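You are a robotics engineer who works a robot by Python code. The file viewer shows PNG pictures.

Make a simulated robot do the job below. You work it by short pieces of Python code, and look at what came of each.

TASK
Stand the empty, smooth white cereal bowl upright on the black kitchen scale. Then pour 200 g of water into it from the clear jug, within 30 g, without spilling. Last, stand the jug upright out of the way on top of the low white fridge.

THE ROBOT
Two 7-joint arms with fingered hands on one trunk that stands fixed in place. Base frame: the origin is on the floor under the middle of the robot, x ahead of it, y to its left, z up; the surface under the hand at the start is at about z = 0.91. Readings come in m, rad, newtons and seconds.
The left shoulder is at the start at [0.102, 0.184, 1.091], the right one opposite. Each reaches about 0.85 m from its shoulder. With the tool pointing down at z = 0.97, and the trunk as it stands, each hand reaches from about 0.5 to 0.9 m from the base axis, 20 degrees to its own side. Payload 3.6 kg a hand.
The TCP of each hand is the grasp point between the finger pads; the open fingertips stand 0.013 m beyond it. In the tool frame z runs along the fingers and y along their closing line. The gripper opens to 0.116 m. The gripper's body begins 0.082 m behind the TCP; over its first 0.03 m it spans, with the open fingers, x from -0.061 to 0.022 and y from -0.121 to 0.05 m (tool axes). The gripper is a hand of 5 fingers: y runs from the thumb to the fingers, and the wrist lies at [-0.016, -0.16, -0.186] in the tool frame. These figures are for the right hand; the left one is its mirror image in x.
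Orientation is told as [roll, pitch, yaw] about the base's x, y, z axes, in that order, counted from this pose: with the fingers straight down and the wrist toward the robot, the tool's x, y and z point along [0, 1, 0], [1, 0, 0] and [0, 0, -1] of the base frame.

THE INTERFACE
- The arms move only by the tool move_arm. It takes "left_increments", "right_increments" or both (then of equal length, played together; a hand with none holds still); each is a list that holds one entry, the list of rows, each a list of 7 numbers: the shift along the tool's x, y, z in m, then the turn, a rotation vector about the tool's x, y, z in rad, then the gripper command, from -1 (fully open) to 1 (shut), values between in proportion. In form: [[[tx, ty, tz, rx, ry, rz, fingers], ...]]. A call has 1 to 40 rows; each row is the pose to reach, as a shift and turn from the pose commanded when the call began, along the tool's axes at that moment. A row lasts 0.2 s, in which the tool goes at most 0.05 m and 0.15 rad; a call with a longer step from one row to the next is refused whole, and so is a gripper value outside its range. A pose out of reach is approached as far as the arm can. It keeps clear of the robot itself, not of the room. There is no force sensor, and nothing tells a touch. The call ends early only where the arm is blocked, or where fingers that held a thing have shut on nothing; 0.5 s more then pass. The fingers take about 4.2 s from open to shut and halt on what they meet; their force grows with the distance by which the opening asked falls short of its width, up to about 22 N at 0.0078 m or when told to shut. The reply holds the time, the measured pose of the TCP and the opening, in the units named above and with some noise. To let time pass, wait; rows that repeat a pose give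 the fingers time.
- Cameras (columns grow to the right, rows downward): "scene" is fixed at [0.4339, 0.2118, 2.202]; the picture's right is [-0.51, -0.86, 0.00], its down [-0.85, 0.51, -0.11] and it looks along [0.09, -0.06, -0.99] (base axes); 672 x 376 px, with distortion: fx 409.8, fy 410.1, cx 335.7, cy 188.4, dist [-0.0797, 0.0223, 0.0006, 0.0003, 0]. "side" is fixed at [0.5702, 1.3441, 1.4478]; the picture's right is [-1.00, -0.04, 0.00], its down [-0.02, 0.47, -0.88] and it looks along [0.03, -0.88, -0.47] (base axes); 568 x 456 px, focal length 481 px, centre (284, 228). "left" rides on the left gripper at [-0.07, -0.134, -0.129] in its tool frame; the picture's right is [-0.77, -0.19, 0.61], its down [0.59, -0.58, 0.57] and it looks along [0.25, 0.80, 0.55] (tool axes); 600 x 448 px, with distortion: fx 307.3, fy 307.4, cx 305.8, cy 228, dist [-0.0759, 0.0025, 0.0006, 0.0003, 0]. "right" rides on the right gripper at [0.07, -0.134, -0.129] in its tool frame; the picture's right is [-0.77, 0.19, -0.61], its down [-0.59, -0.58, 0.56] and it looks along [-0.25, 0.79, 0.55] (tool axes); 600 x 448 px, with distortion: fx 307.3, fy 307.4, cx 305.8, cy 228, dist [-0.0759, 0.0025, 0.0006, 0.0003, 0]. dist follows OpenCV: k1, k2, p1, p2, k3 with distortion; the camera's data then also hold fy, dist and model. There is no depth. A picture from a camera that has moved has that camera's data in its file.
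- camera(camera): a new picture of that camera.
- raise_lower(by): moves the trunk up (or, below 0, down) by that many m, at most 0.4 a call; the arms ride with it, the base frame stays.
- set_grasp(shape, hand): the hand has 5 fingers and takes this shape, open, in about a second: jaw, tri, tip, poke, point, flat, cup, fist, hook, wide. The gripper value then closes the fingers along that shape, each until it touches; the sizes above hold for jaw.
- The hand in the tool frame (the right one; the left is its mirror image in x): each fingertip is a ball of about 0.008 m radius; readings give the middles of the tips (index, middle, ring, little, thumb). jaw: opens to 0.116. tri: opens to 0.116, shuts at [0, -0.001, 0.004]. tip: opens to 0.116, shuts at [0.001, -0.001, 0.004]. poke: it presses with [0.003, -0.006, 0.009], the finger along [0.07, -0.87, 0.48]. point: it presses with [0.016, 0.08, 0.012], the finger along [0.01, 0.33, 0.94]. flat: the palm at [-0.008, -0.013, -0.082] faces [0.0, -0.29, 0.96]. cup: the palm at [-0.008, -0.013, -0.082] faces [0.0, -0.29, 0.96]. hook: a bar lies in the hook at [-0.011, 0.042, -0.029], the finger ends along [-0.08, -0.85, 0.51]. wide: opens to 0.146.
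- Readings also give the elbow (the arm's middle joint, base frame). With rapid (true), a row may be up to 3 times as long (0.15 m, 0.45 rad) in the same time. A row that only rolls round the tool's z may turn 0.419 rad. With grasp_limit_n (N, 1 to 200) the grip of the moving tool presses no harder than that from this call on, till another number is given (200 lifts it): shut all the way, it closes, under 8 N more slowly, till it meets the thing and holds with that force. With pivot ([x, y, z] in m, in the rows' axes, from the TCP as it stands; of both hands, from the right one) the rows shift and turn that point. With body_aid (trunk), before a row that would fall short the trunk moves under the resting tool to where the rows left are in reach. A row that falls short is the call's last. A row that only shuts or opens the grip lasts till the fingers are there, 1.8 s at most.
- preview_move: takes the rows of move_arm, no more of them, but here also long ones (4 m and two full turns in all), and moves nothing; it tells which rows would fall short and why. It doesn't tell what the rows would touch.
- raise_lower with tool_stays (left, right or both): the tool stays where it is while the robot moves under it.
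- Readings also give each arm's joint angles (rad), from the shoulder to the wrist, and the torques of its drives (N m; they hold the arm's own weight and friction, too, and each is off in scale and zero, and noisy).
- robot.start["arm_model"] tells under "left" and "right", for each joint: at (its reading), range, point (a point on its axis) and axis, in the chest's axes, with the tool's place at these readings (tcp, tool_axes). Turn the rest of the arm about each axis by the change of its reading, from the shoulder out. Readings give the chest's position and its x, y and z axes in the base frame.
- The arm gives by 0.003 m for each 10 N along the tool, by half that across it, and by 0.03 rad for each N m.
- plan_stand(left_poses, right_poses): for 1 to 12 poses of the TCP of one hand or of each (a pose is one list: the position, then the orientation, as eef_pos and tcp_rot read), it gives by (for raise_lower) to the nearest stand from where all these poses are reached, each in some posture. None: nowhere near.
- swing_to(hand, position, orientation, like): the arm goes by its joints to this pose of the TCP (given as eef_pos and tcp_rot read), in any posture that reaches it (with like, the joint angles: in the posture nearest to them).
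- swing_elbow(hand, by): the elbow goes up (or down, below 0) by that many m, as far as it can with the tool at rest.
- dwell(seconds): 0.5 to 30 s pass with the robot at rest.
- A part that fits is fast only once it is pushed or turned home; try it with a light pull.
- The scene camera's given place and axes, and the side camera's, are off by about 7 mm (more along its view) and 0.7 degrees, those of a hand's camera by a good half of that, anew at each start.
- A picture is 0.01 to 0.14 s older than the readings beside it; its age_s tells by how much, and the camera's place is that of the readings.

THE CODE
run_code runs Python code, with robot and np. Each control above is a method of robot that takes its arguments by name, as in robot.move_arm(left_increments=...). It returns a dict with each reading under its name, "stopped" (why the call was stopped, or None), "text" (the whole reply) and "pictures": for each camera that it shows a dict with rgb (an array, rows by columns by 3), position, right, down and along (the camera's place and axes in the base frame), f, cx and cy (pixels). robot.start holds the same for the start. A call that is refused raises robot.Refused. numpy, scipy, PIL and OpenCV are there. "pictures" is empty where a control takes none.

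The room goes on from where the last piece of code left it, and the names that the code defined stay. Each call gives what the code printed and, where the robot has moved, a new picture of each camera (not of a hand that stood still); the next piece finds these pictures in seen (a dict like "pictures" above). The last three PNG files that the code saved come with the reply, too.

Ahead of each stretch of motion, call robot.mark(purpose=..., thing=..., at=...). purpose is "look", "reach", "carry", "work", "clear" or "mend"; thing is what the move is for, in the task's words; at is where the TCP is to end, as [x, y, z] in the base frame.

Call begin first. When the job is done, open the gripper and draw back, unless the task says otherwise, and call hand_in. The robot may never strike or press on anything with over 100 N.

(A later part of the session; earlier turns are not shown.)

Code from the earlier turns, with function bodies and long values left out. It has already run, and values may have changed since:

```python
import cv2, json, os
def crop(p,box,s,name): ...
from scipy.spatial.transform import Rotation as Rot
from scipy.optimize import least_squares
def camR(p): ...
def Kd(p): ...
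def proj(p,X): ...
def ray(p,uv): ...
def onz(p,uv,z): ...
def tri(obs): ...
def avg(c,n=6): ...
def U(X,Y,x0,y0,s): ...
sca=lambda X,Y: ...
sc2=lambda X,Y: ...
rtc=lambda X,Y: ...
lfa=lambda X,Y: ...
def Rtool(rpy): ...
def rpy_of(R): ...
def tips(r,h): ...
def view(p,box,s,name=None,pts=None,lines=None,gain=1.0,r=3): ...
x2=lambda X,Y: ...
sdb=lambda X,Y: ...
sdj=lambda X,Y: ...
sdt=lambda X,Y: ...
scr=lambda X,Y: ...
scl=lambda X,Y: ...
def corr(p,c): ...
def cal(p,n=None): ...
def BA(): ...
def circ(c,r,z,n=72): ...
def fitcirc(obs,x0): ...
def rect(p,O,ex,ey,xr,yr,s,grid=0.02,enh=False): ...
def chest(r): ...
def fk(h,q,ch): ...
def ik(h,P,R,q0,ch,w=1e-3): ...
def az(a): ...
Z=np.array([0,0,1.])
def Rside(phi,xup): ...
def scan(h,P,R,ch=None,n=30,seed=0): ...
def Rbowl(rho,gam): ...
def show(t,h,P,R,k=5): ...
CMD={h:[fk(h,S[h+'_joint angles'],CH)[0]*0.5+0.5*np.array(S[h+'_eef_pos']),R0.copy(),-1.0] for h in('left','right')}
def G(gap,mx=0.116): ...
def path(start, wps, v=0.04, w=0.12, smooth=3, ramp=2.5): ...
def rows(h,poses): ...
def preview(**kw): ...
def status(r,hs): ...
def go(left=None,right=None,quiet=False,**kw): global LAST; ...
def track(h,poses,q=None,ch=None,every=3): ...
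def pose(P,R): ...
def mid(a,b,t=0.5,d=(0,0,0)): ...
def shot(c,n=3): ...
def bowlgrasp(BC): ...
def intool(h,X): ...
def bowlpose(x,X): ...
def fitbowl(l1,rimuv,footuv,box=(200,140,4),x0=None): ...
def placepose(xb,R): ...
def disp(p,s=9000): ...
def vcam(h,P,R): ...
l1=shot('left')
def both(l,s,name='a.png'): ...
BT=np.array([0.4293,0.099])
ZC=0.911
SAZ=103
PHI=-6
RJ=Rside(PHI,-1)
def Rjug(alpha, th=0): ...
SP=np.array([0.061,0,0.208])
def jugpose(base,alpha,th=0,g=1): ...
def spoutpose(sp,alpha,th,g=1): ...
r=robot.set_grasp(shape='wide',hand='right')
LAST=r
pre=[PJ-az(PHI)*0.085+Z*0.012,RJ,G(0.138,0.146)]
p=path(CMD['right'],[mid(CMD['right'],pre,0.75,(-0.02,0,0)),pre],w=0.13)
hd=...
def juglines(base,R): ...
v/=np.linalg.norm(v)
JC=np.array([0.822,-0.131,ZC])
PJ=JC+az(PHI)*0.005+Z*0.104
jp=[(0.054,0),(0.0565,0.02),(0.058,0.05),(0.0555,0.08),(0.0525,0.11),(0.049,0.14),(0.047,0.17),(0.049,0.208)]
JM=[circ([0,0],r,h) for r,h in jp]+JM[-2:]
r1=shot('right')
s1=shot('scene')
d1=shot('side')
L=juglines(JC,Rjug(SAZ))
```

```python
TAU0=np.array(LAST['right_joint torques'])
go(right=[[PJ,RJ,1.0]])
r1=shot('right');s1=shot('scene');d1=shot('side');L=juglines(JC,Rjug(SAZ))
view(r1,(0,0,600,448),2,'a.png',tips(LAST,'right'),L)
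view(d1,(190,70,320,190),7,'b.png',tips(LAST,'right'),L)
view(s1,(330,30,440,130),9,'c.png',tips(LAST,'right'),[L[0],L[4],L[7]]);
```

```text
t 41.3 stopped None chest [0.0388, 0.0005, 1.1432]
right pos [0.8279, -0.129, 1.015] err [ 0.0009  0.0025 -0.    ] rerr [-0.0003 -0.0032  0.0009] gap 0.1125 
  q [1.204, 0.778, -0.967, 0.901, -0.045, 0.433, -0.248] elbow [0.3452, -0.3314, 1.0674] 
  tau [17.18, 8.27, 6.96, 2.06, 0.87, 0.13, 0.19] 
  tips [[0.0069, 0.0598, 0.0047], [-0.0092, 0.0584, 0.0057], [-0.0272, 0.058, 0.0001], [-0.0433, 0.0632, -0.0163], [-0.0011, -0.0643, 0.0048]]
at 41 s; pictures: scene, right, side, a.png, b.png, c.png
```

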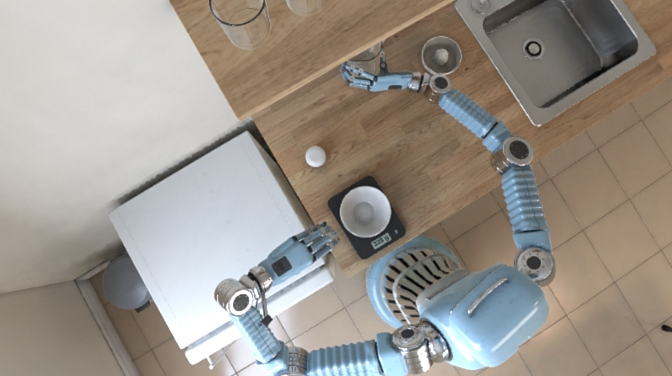

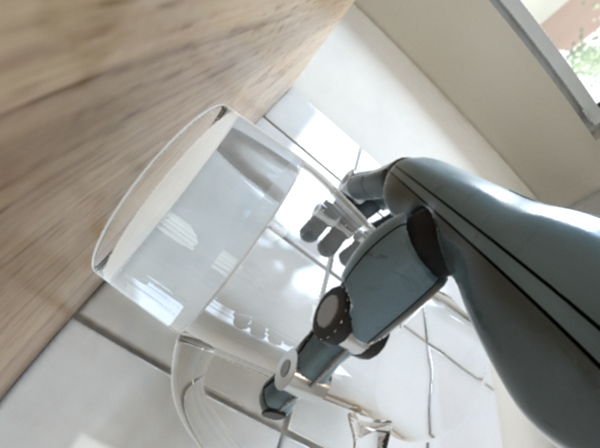

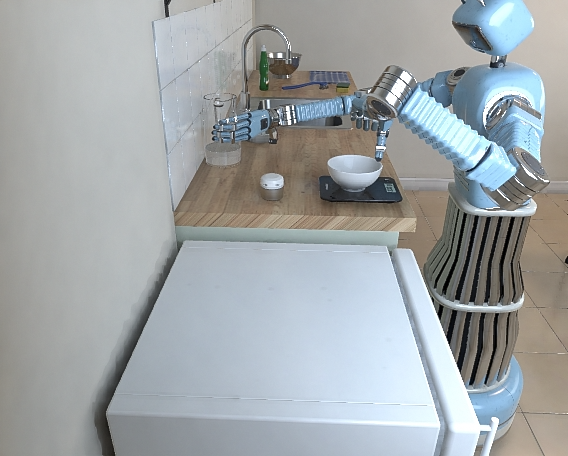

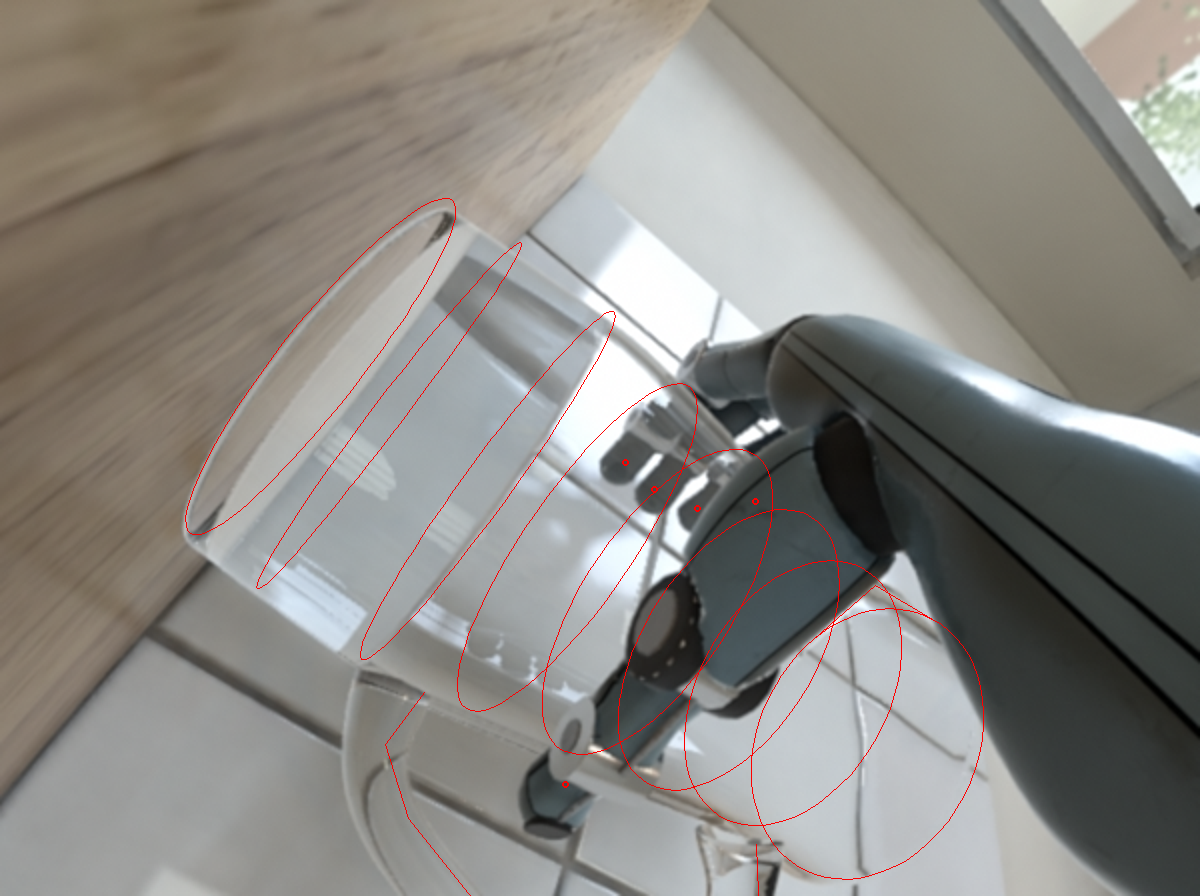

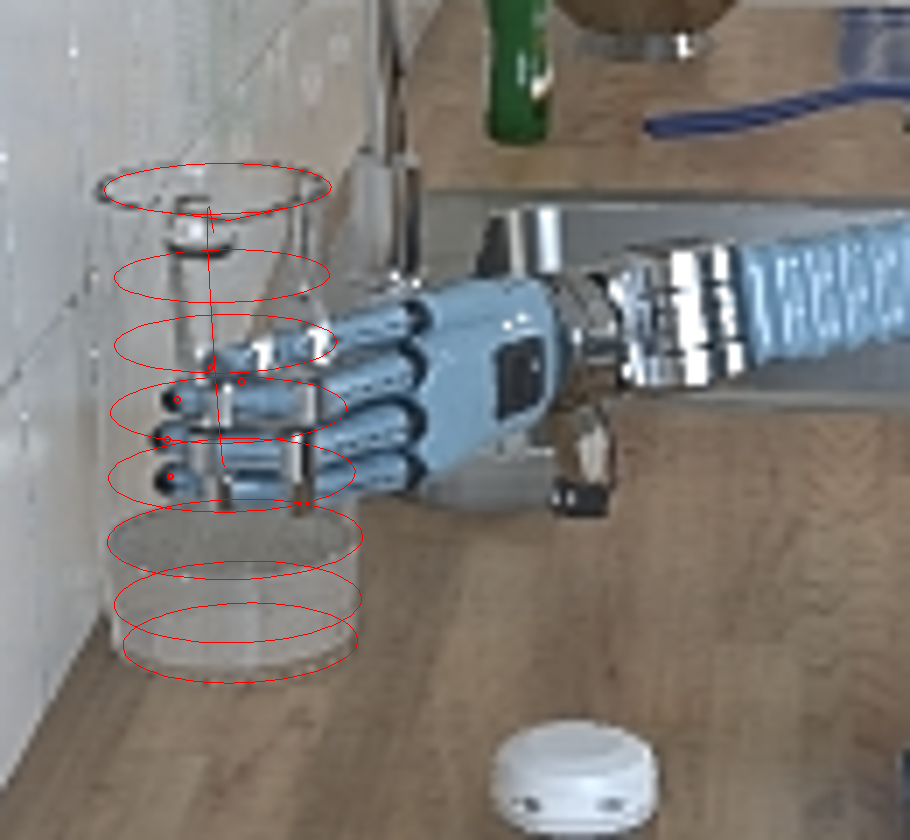

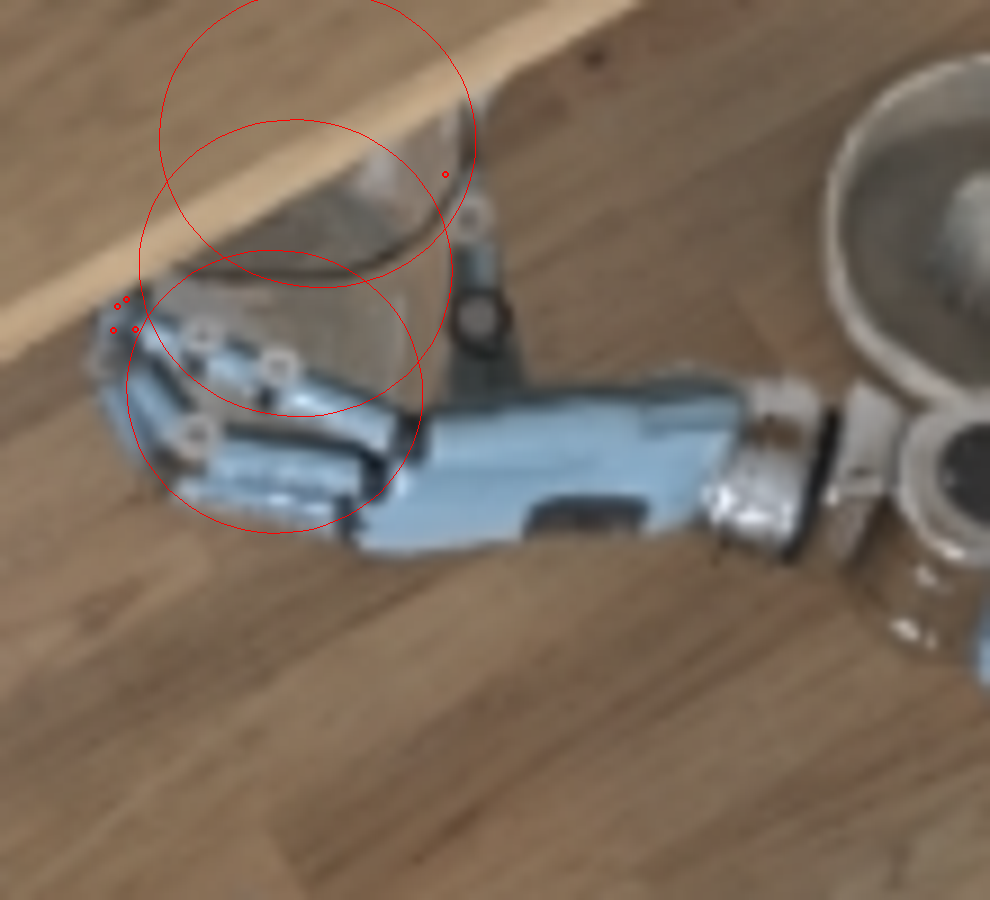

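```python
JC=np.array([0.8255,-0.1315,ZC]); Pm=np.array(LAST['right_eef_pos']);Rm=Rtool(LAST['right_tcp_rot'])
GR=Rjug(SAZ).T@Rm; GP=Rjug(SAZ).T@(Pm-JC); rgrip=r1
def jugnow():
    R=Rtool(LAST['right_tcp_rot'])@GR.T; return np.array(LAST['right_eef_pos'])-R@GP,R
AL=156; SPT=np.r_[BT,1.037]-az(AL)*0.032
robot.mark(purpose='carry',thing='clear jug',at=[float(x) for x in spoutpose(SPT,AL,65)[0]])
go(right=path(CMD['right'],[[PJ+[-0.006,0.002,0.022],RJ,1]],v=0.006))
r1=shot('right');d1=shot('side');L=juglines(*jugnow())
view(r1,(0,0,600,448),2,'a.png',tips(LAST,'right'),L)
view(d1,(190,70,320,190),7,'b.png',tips(LAST,'right'),L);
```

```text
t 43.9 stopped None chest [0.0399, 0.0002, 1.142]
right pos [0.8217, -0.1289, 1.0359] err [ 0.0007  0.0006 -0.0011] rerr [ 0.0011  0.0007 -0.0021] gap 0.1078 
  q [1.22, 0.845, -0.988, 1.012, -0.045, 0.365, -0.197] elbow [0.338, -0.348, 1.0799] 
  tau [27.75, 8.63, 13.15, 2.97, 1.44, 0.94, -0.17] 
  tips [[0.0088, 0.0584, 0.0046], [-0.0096, 0.0558, 0.0054], [-0.0271, 0.0561, 0.0001], [-0.0433, 0.0632, -0.0163], [0.0013, -0.066, 0.0045]]
at 44 s; pictures: scene, right, side, a.png, b.png
```

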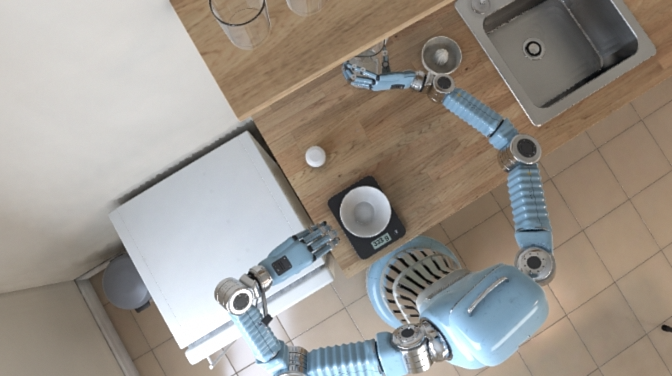

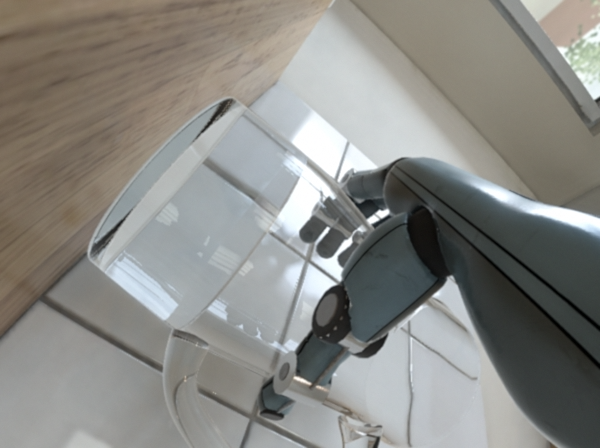

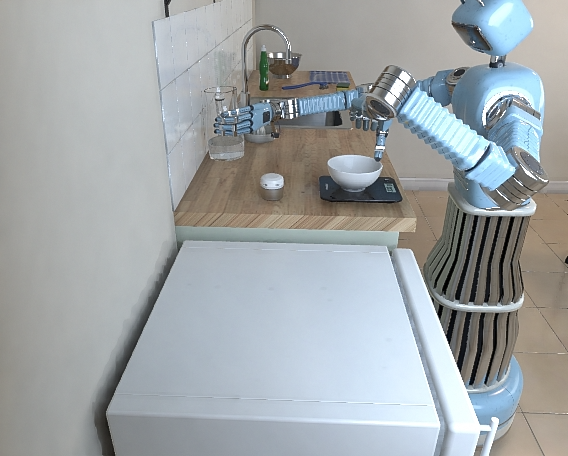

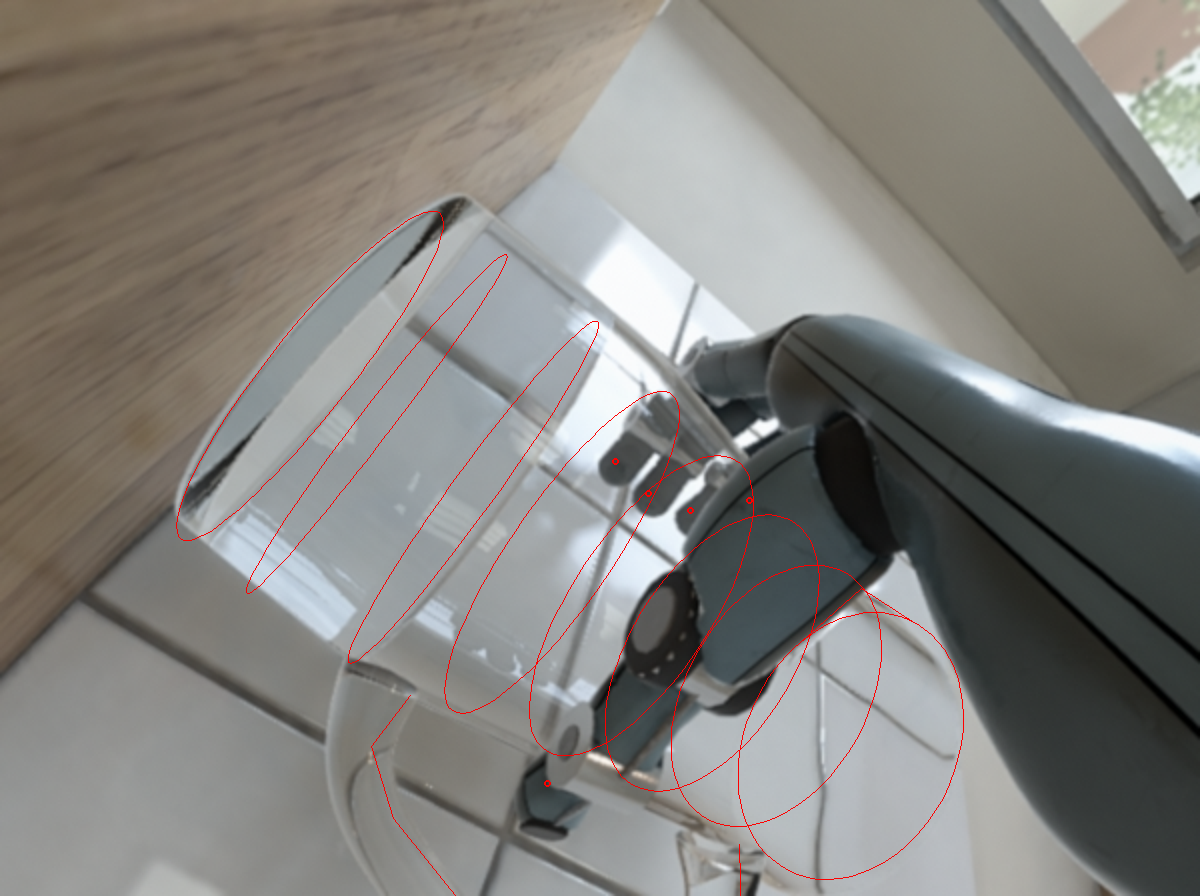

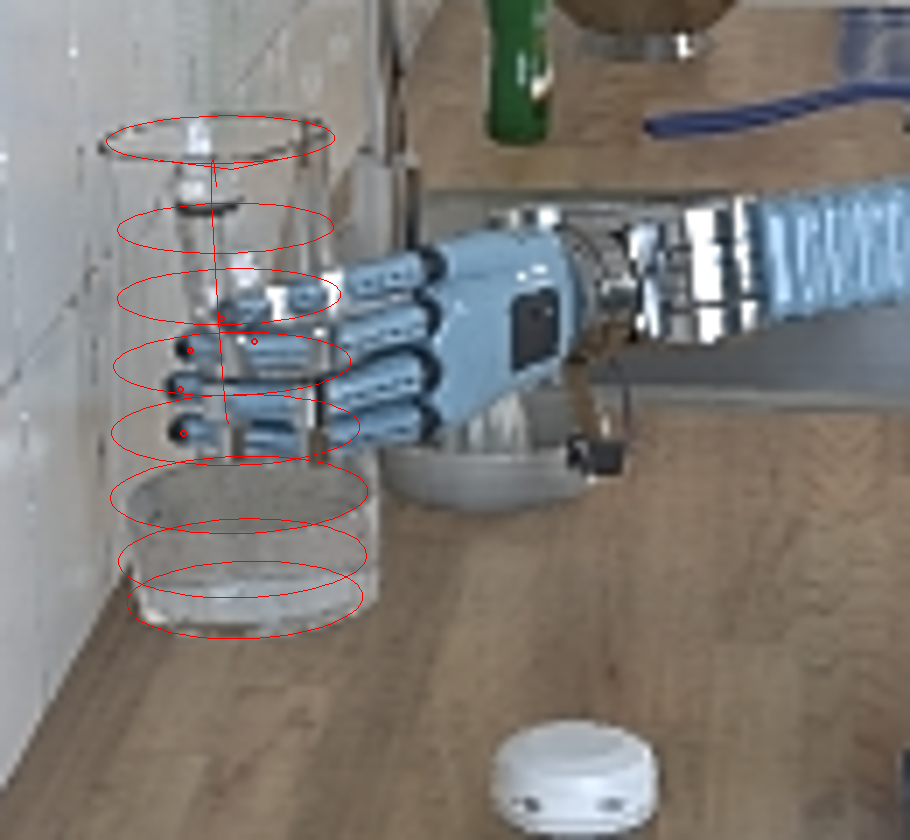

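```python
def pourspout(th):
    return SPT-az(AL)*np.interp(th,[0,30,50,62],[0.11,0.045,0.012,0])+Z*np.interp(th,[0,30,50,65,72,82],[0.113,0.086,0.047,0.011,0,-0.006])
def pourpose(th): return spoutpose(pourspout(th),AL,th)
p=path(CMD['right'],[pourpose(0),pourpose(15),pourpose(30)],v=0.018,w=0.05,smooth=6,ramp=4)
print(len(p)); track('right',p,every=6); t=preview(right=p)['text']; print(t)
rlift=r1
if t.startswith('every'):
    go(right=p)
def look3():
    global r1,s1,d1,l1
    r1=shot('right');d1=shot('side');s1=shot('scene');l1=shot('left'); draw3()
def draw3():
    L=juglines(*jugnow()); L2=[L[0],L[2],L[7],L[8],L[9]]
    view(r1,(40,60,520,448),2.5,'a.png',tips(LAST,'right'),L2)
    view(d1,(240,80,390,210),7,'b.png',None,L2)
    view(s1,(300,110,440,250),7,'c.png',None,L2)
look3()
```

```text
33
0 [ 1.22  0.85 -0.99  1.02 -0.05  0.38 -0.19] el [ 0.34 -0.35  1.08] wr [ 0.62 -0.27  1.05] tcp [ 0.82 -0.13  1.04] 0.0
6 [ 1.19  0.91 -0.99  1.12 -0.11  0.58 -0.13] el [ 0.33 -0.36  1.08] wr [ 0.6  -0.27  1.06] tcp [ 0.76 -0.09  1.04] 0.0
12 [ 1.2   0.92 -1.02  1.17 -0.12  0.83 -0.11] el [ 0.33 -0.37  1.09] wr [ 0.6  -0.27  1.06] tcp [ 0.7  -0.04  1.04] 0.0
18 [ 1.26  0.89 -1.09  1.18 -0.11  1.05 -0.12] el [ 0.34 -0.36  1.09] wr [ 0.6  -0.24  1.06] tcp [0.63 0.01 1.05] 0.0
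24 [ 1.3   0.92 -1.11  1.27 -0.21  1.05 -0.2 ] el [ 0.34 -0.36  1.11] wr [ 0.59 -0.22  1.09] tcp [0.61 0.02 1.05] 0.0
30 [ 1.34  1.   -1.12  1.43 -0.34  0.92 -0.29] el [ 0.33 -0.37  1.13] wr [ 0.57 -0.21  1.12] tcp [0.6  0.03 1.06] 0.0
32 [ 1.34  1.01 -1.12  1.45 -0.36  0.9  -0.3 ] el [ 0.33 -0.38  1.13] wr [ 0.57 -0.21  1.12] tcp [0.6  0.03 1.06] 0.0
every row is in reach
right fingertips at the last pose, as now bent (base frame): [[0.567, 0.067, 1.028], [0.56, 0.069, 1.044], [0.548, 0.069, 1.059], [0.526, 0.064, 1.067], [0.639, -0.011, 1.093]]
t 51.7 stopped None chest [0.0409, -0.0001, 1.1412]
right pos [0.5956, 0.0287, 1.0626] err [0.0005 0.0003 0.0001] rerr [ 0.0004  0.0033 -0.0004] gap 0.1086 
  q [1.349, 1.009, -1.131, 1.45, -0.351, 0.904, -0.307] elbow [0.3308, -0.3797, 1.1306] 
  tau [22.53, 6.43, 14.94, 1.02, 3.2, -0.97, -0.43] 
  tips [[0.0088, 0.0584, 0.0046], [-0.009, 0.0558, 0.0058], [-0.0267, 0.0543, 0.0007], [-0.0433, 0.0632, -0.0163], [0.0004, -0.0651, 0.0045]]
at 52 s; pictures: scene, right, side, a.png, b.png, c.png
```

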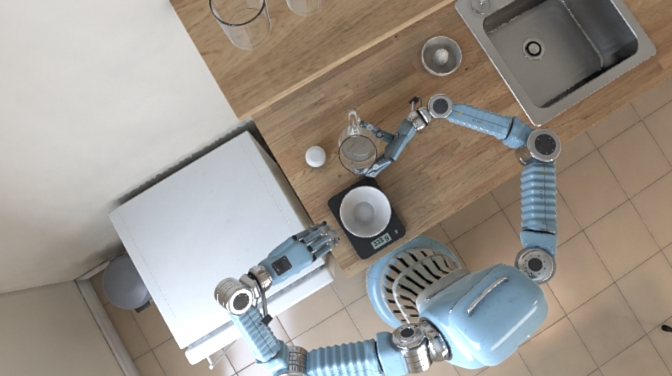

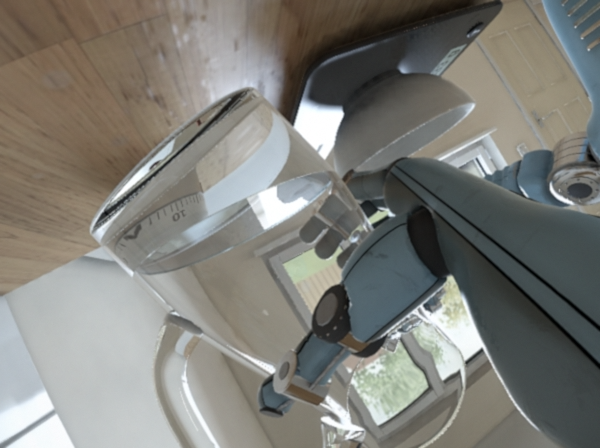

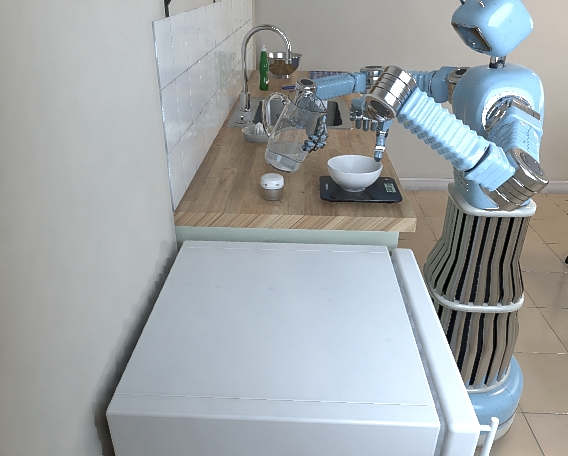

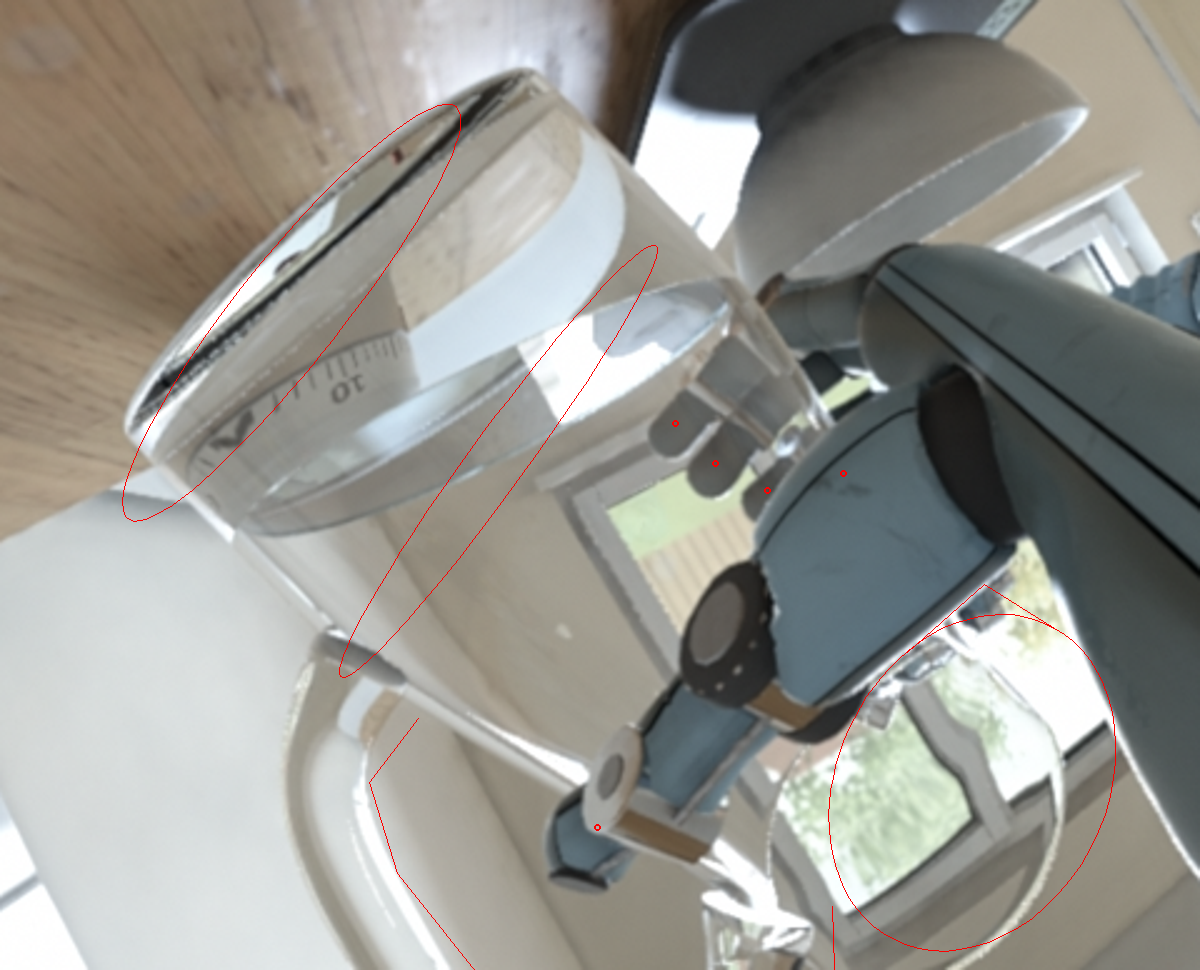

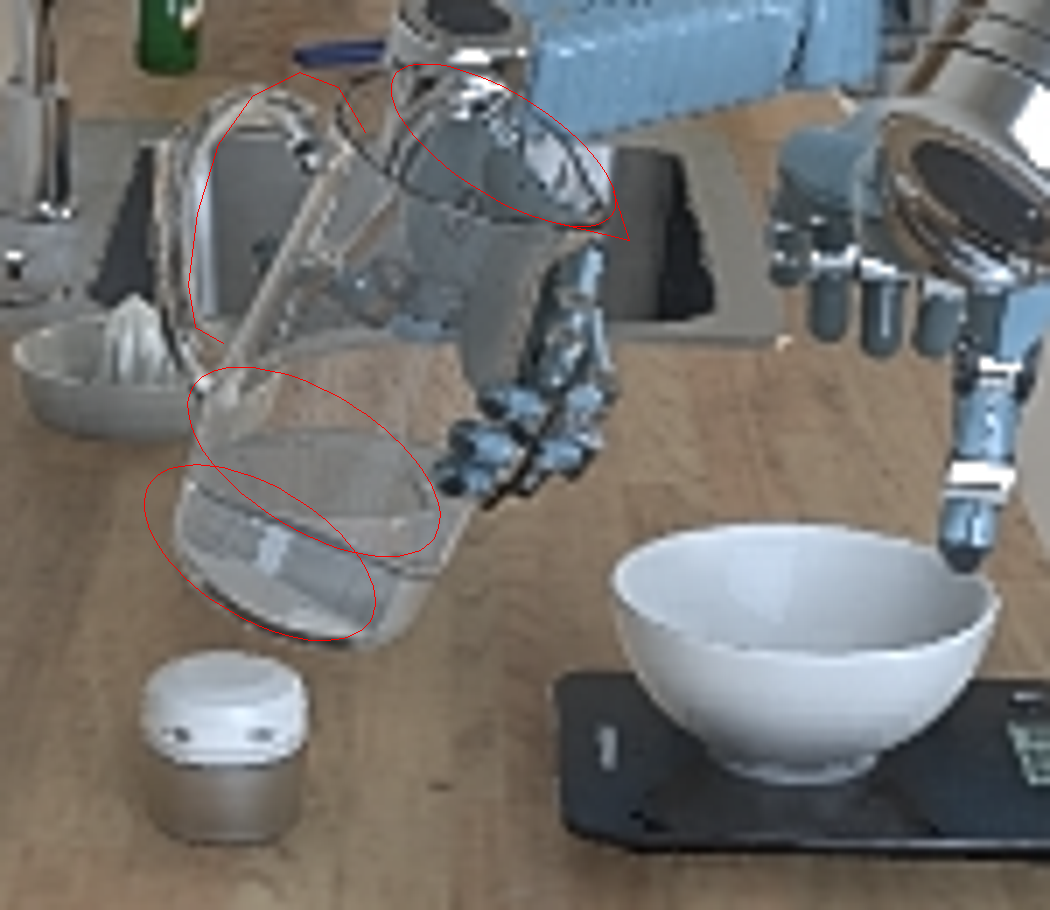

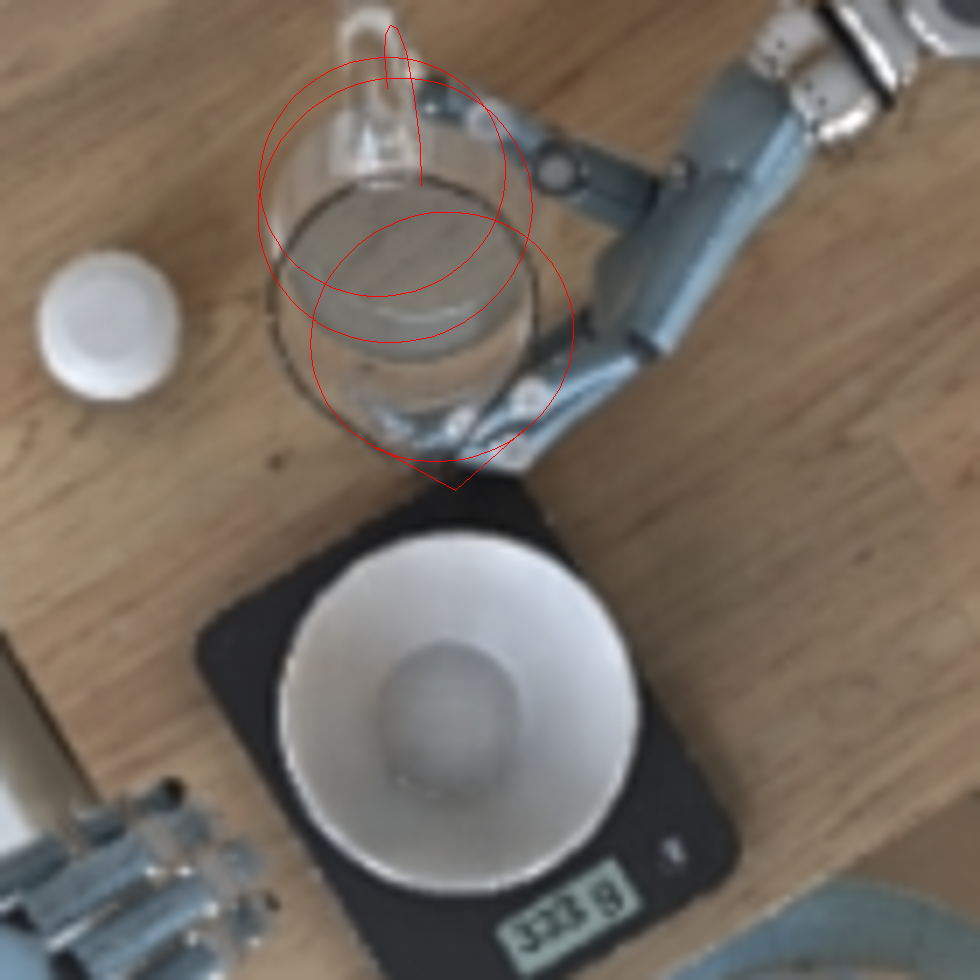

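```python
aa=np.linspace(-np.pi,np.pi,145); rr=0.049+0.012*np.exp(-(np.abs(aa)/0.33)**1.5)
JM[7]=np.c_[rr*np.cos(aa),rr*np.sin(aa),np.full(145,0.208)]
def dpoly(q,uv):
    a=q[:-1];b=q[1:];d=b-a;t=np.clip(((uv-a)*d).sum(1)/((d*d).sum(1)+1e-12),0,1);e=uv-(a+d*t[:,None]);n=np.linalg.norm(e,axis=1);i=n.argmin()
    return n[i]*np.sign(d[i,0]*e[i,1]-d[i,1]*e[i,0])
def sil(p,b,R,hs):
    X=np.vstack([circ([0,0],np.interp(h,[j[1] for j in jp],[j[0] for j in jp]),h,120) for h in hs])@R.T+b; q=proj(p,X)
    i=cv2.convexHull(q.astype(np.float32),returnPoints=False).ravel(); return q[np.r_[i,i[0]]]
def fitjug(rim=(),body=(),pts=(),hand=(),init=None):
    b0,Ra=init or jugnow(); c0=b0+Ra@[0,0,0.104]
    def un(x): R=Rot.from_rotvec(x[:3]).as_matrix()@Ra; return c0+x[3:]-R@[0,0,0.104],R
    def res(y):
        x=y-1;b,R=un(x);o=[]
        w=lambda p:0.4 if p['name']=='right' else 1.5
        for p,uvs in rim: q=proj(p,JM[7]@R.T+b); o+=[w(p)*dpoly(q,uv) for uv in uvs]
        for p,uvs in hand: q=proj(p,JM[8]@R.T+b); o+=[w(p)*dpoly(q,uv) for uv in uvs]
        for p,uvs in body: q=sil(p,b,R,[0.001,0.02,0.05,0.08,0.11]); o+=[w(p)*dpoly(q,uv) for uv in uvs]
        for p,uv,X in pts: o+=list(w(p)*(proj(p,R@X+b)[0]-uv))
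        return np.r_[o,x[:3]/0.3,x[3:]/0.02]
    s=least_squares(res,np.ones(6),diff_step=1e-4,loss='soft_l1'); print('res',np.round(s.fun[:-6],1)); return un(s.x-1)
GR0,GP0=GR.copy(),GP.copy()
def setjug(b,R):
    global GR,GP
    Rm=Rtool(LAST['right_tcp_rot']);Pm=np.array(LAST['right_eef_pos']); GR=R.T@Rm; GP=R.T@(Pm-b)
    print('in-hand turn (tool xyz, deg)',np.degrees(Rot.from_matrix(GR.T@GR0).as_rotvec()),'TCP in jug',GP,'was',GP0)
    print('tilt',np.degrees(np.arccos(R[2,2])),'az',np.degrees(np.arctan2(R[1,2],R[0,2])),'roll',np.degrees(np.arctan2(-R[2,1],-R[2,0])),'spout',R@SP+b,'g in tool',-Rm[2])
ra=lambda L:[U(*q,40,60,2.5) for q in L]; db=lambda L:[U(*q,240,80,7) for q in L]; sb=lambda L:[U(*q,300,110,7) for q in L]
b,R=fitjug(rim=[(r1,ra([(1060,790),(1040,880),(990,950),(770,850),(785,780),(1030,705)])),(s1,sb([(400,178),(272,300),(537,310),(310,213),(495,212),(310,395),(360,437)])),(d1,db([(338,108),(400,185),(500,218),(600,228)]))],
 body=[(r1,ra([(525,66),(125,425),(300,215),(420,120),(200,325),(620,155),(715,258),(235,545),(300,612)])),(d1,db([(175,520),(260,625),(360,648),(440,570)]))],
 hand=[(s1,sb([(366,25),(372,90),(378,150)]))])
setjug(b,R); draw3()
```

```text
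res [ 0.9 -0.  -1.3  0.9  0.6  1.7 -0.2 -0.2  0.2  0.3  0.2 -0.4  0.6 -0.2  0.3 -0.2  1.8  0.1  0.1 -0.8 -0.1 -0.6 -0.3 -0.1  0.7  0.2 -0.   0.  -0.7
  1.2  0.7 -1.  -1.1]
in-hand turn (tool xyz, deg) [-3.9284  8.5938  3.904 ] TCP in jug [ 0.0031 -0.0024  0.1071] was [ 0.0019 -0.0029  0.104 ]
tilt 24.55349426998482 az 138.6285368862352 roll -19.446683371124834 spout [0.5132 0.0726 1.132 ] g in tool [ 0.8671  0.4706 -0.1633]
at 52 s; pictures: a.png, b.png, c.png
```

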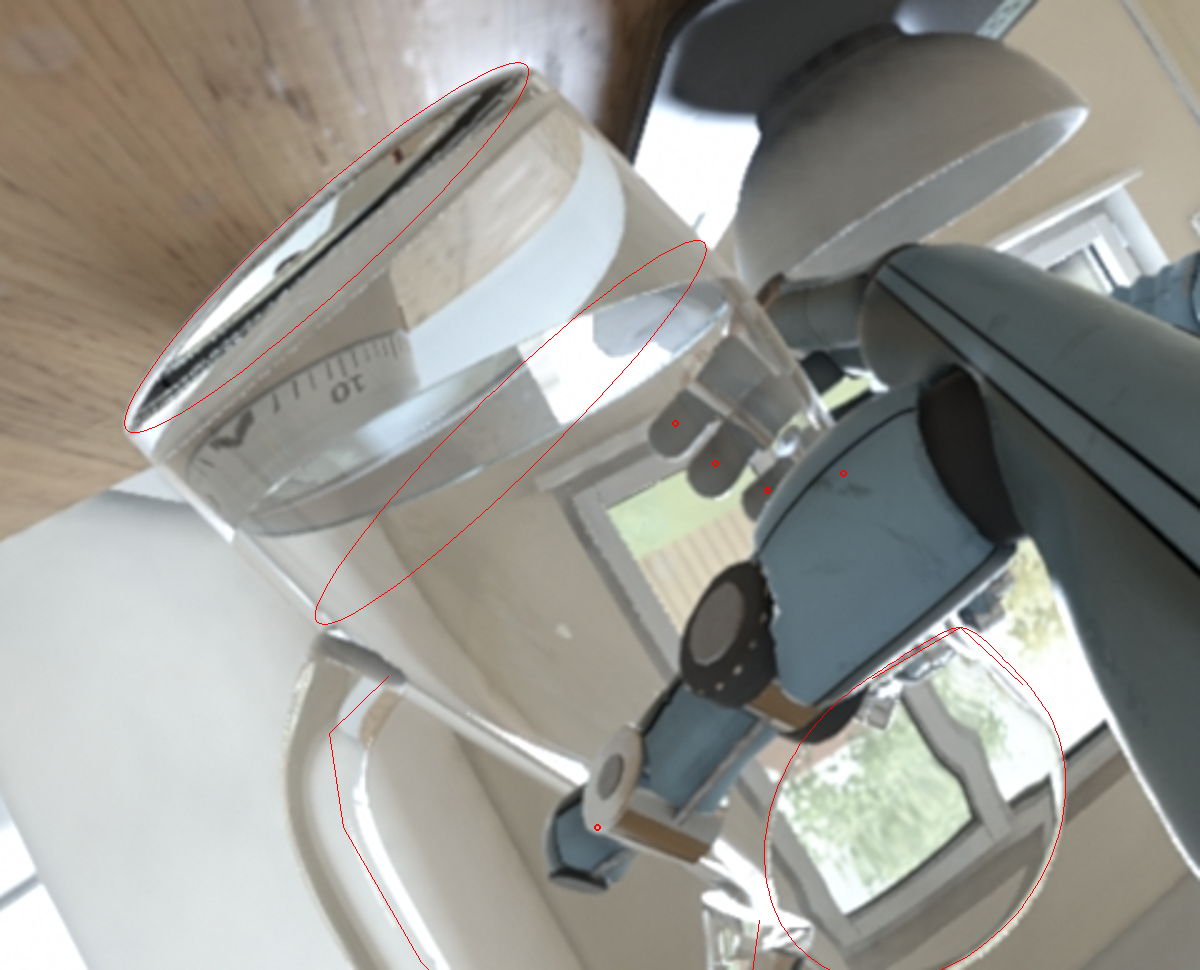

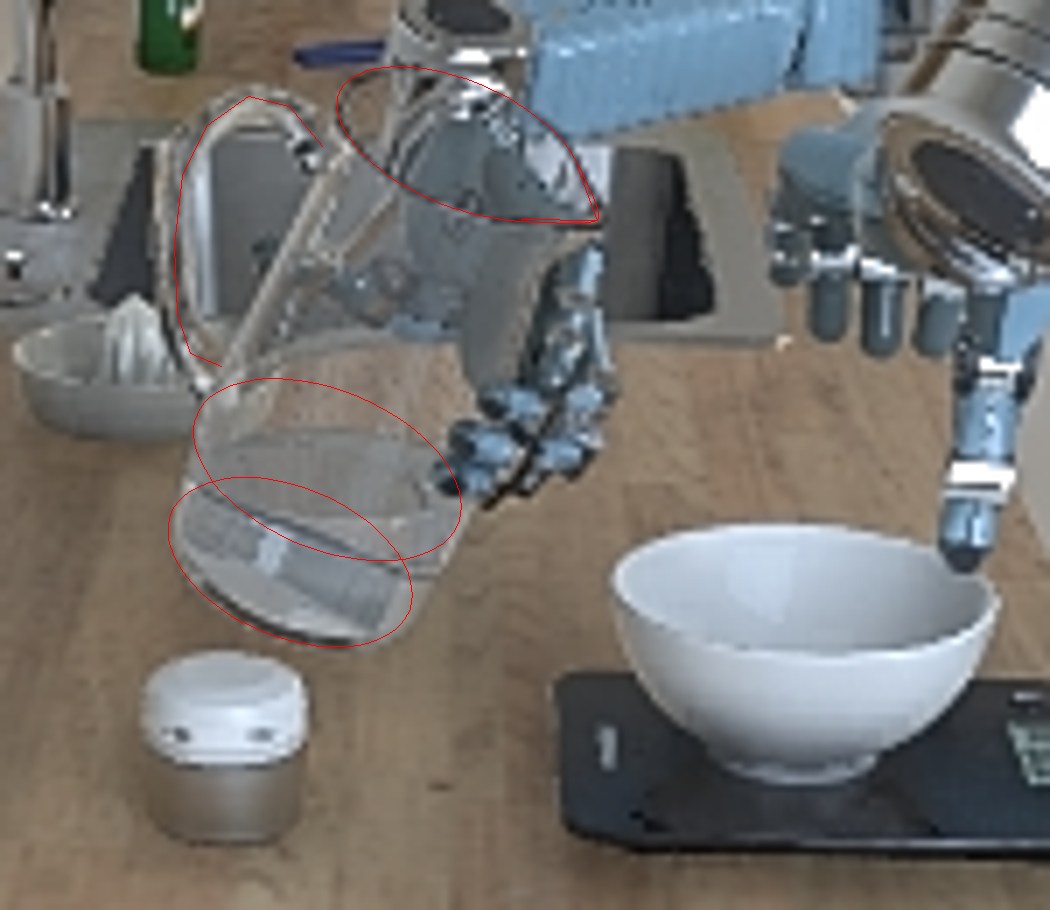

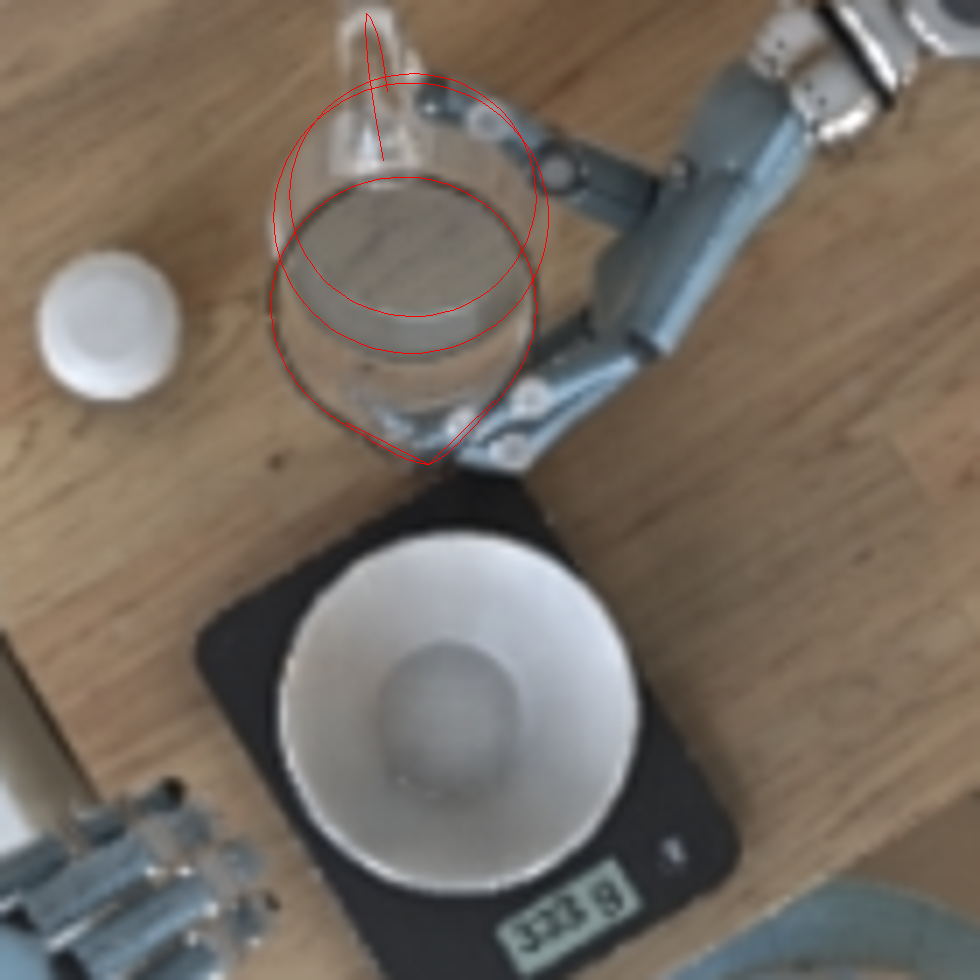

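```python
r30=r1
def flow(pa,pb,pts):
    g=lambda p:cv2.cvtColor(np.asarray(p['rgb']).astype(np.uint8),cv2.COLOR_RGB2GRAY)
    P=np.array(pts,np.float32).reshape(-1,1,2); Q,_,_=cv2.calcOpticalFlowPyrLK(g(pa),g(pb),P,None,winSize=(15,15),maxLevel=2); return np.round((Q-P).reshape(-1,2),2)
r=robot.dwell(seconds=2); LAST=r; status(r,['right'])
r1=shot('right'); print(flow(r30,r1,ra([(525,72),(130,425),(325,640),(720,905)])).tolist())
def blend(ps,name,box=(40,60,520,448),s=2.5):
    g=[np.asarray(p['rgb'],float).mean(2) for p in ps]; q=dict(ps[0]); q['rgb']=np.dstack([g[0],g[1],g[-1]]); view(q,box,s,name)
blend([r30,r1],'a.png'); blend([rgrip,rlift],'b.png')
```

```text
t 53.7 stopped None chest [0.0408, -0.0001, 1.1412]
right pos [0.5954, 0.0288, 1.0627] err [0.0003 0.0004 0.0002] rerr [ 0.0004  0.0033 -0.0004] gap 0.1086 
  q [1.349, 1.009, -1.131, 1.45, -0.351, 0.904, -0.307] elbow [0.3308, -0.3797, 1.1306] 
  tau [22.89, 6.56, 14.94, 1.05, 3.18, -0.9, -0.45] 
  tips [[0.0088, 0.0584, 0.0046], [-0.009, 0.0558, 0.0058], [-0.0267, 0.0543, 0.0007], [-0.0433, 0.0632, -0.0163], [0.0004, -0.0651, 0.0045]]
[[0.1599999964237213, -0.25999999046325684], [0.15000000596046448, 0.15000000596046448], [-0.5299999713897705, -0.03999999910593033], [0.2800000011920929, 0.10999999940395355]]
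at 54 s; pictures: scene, side, a.png, b.png
```

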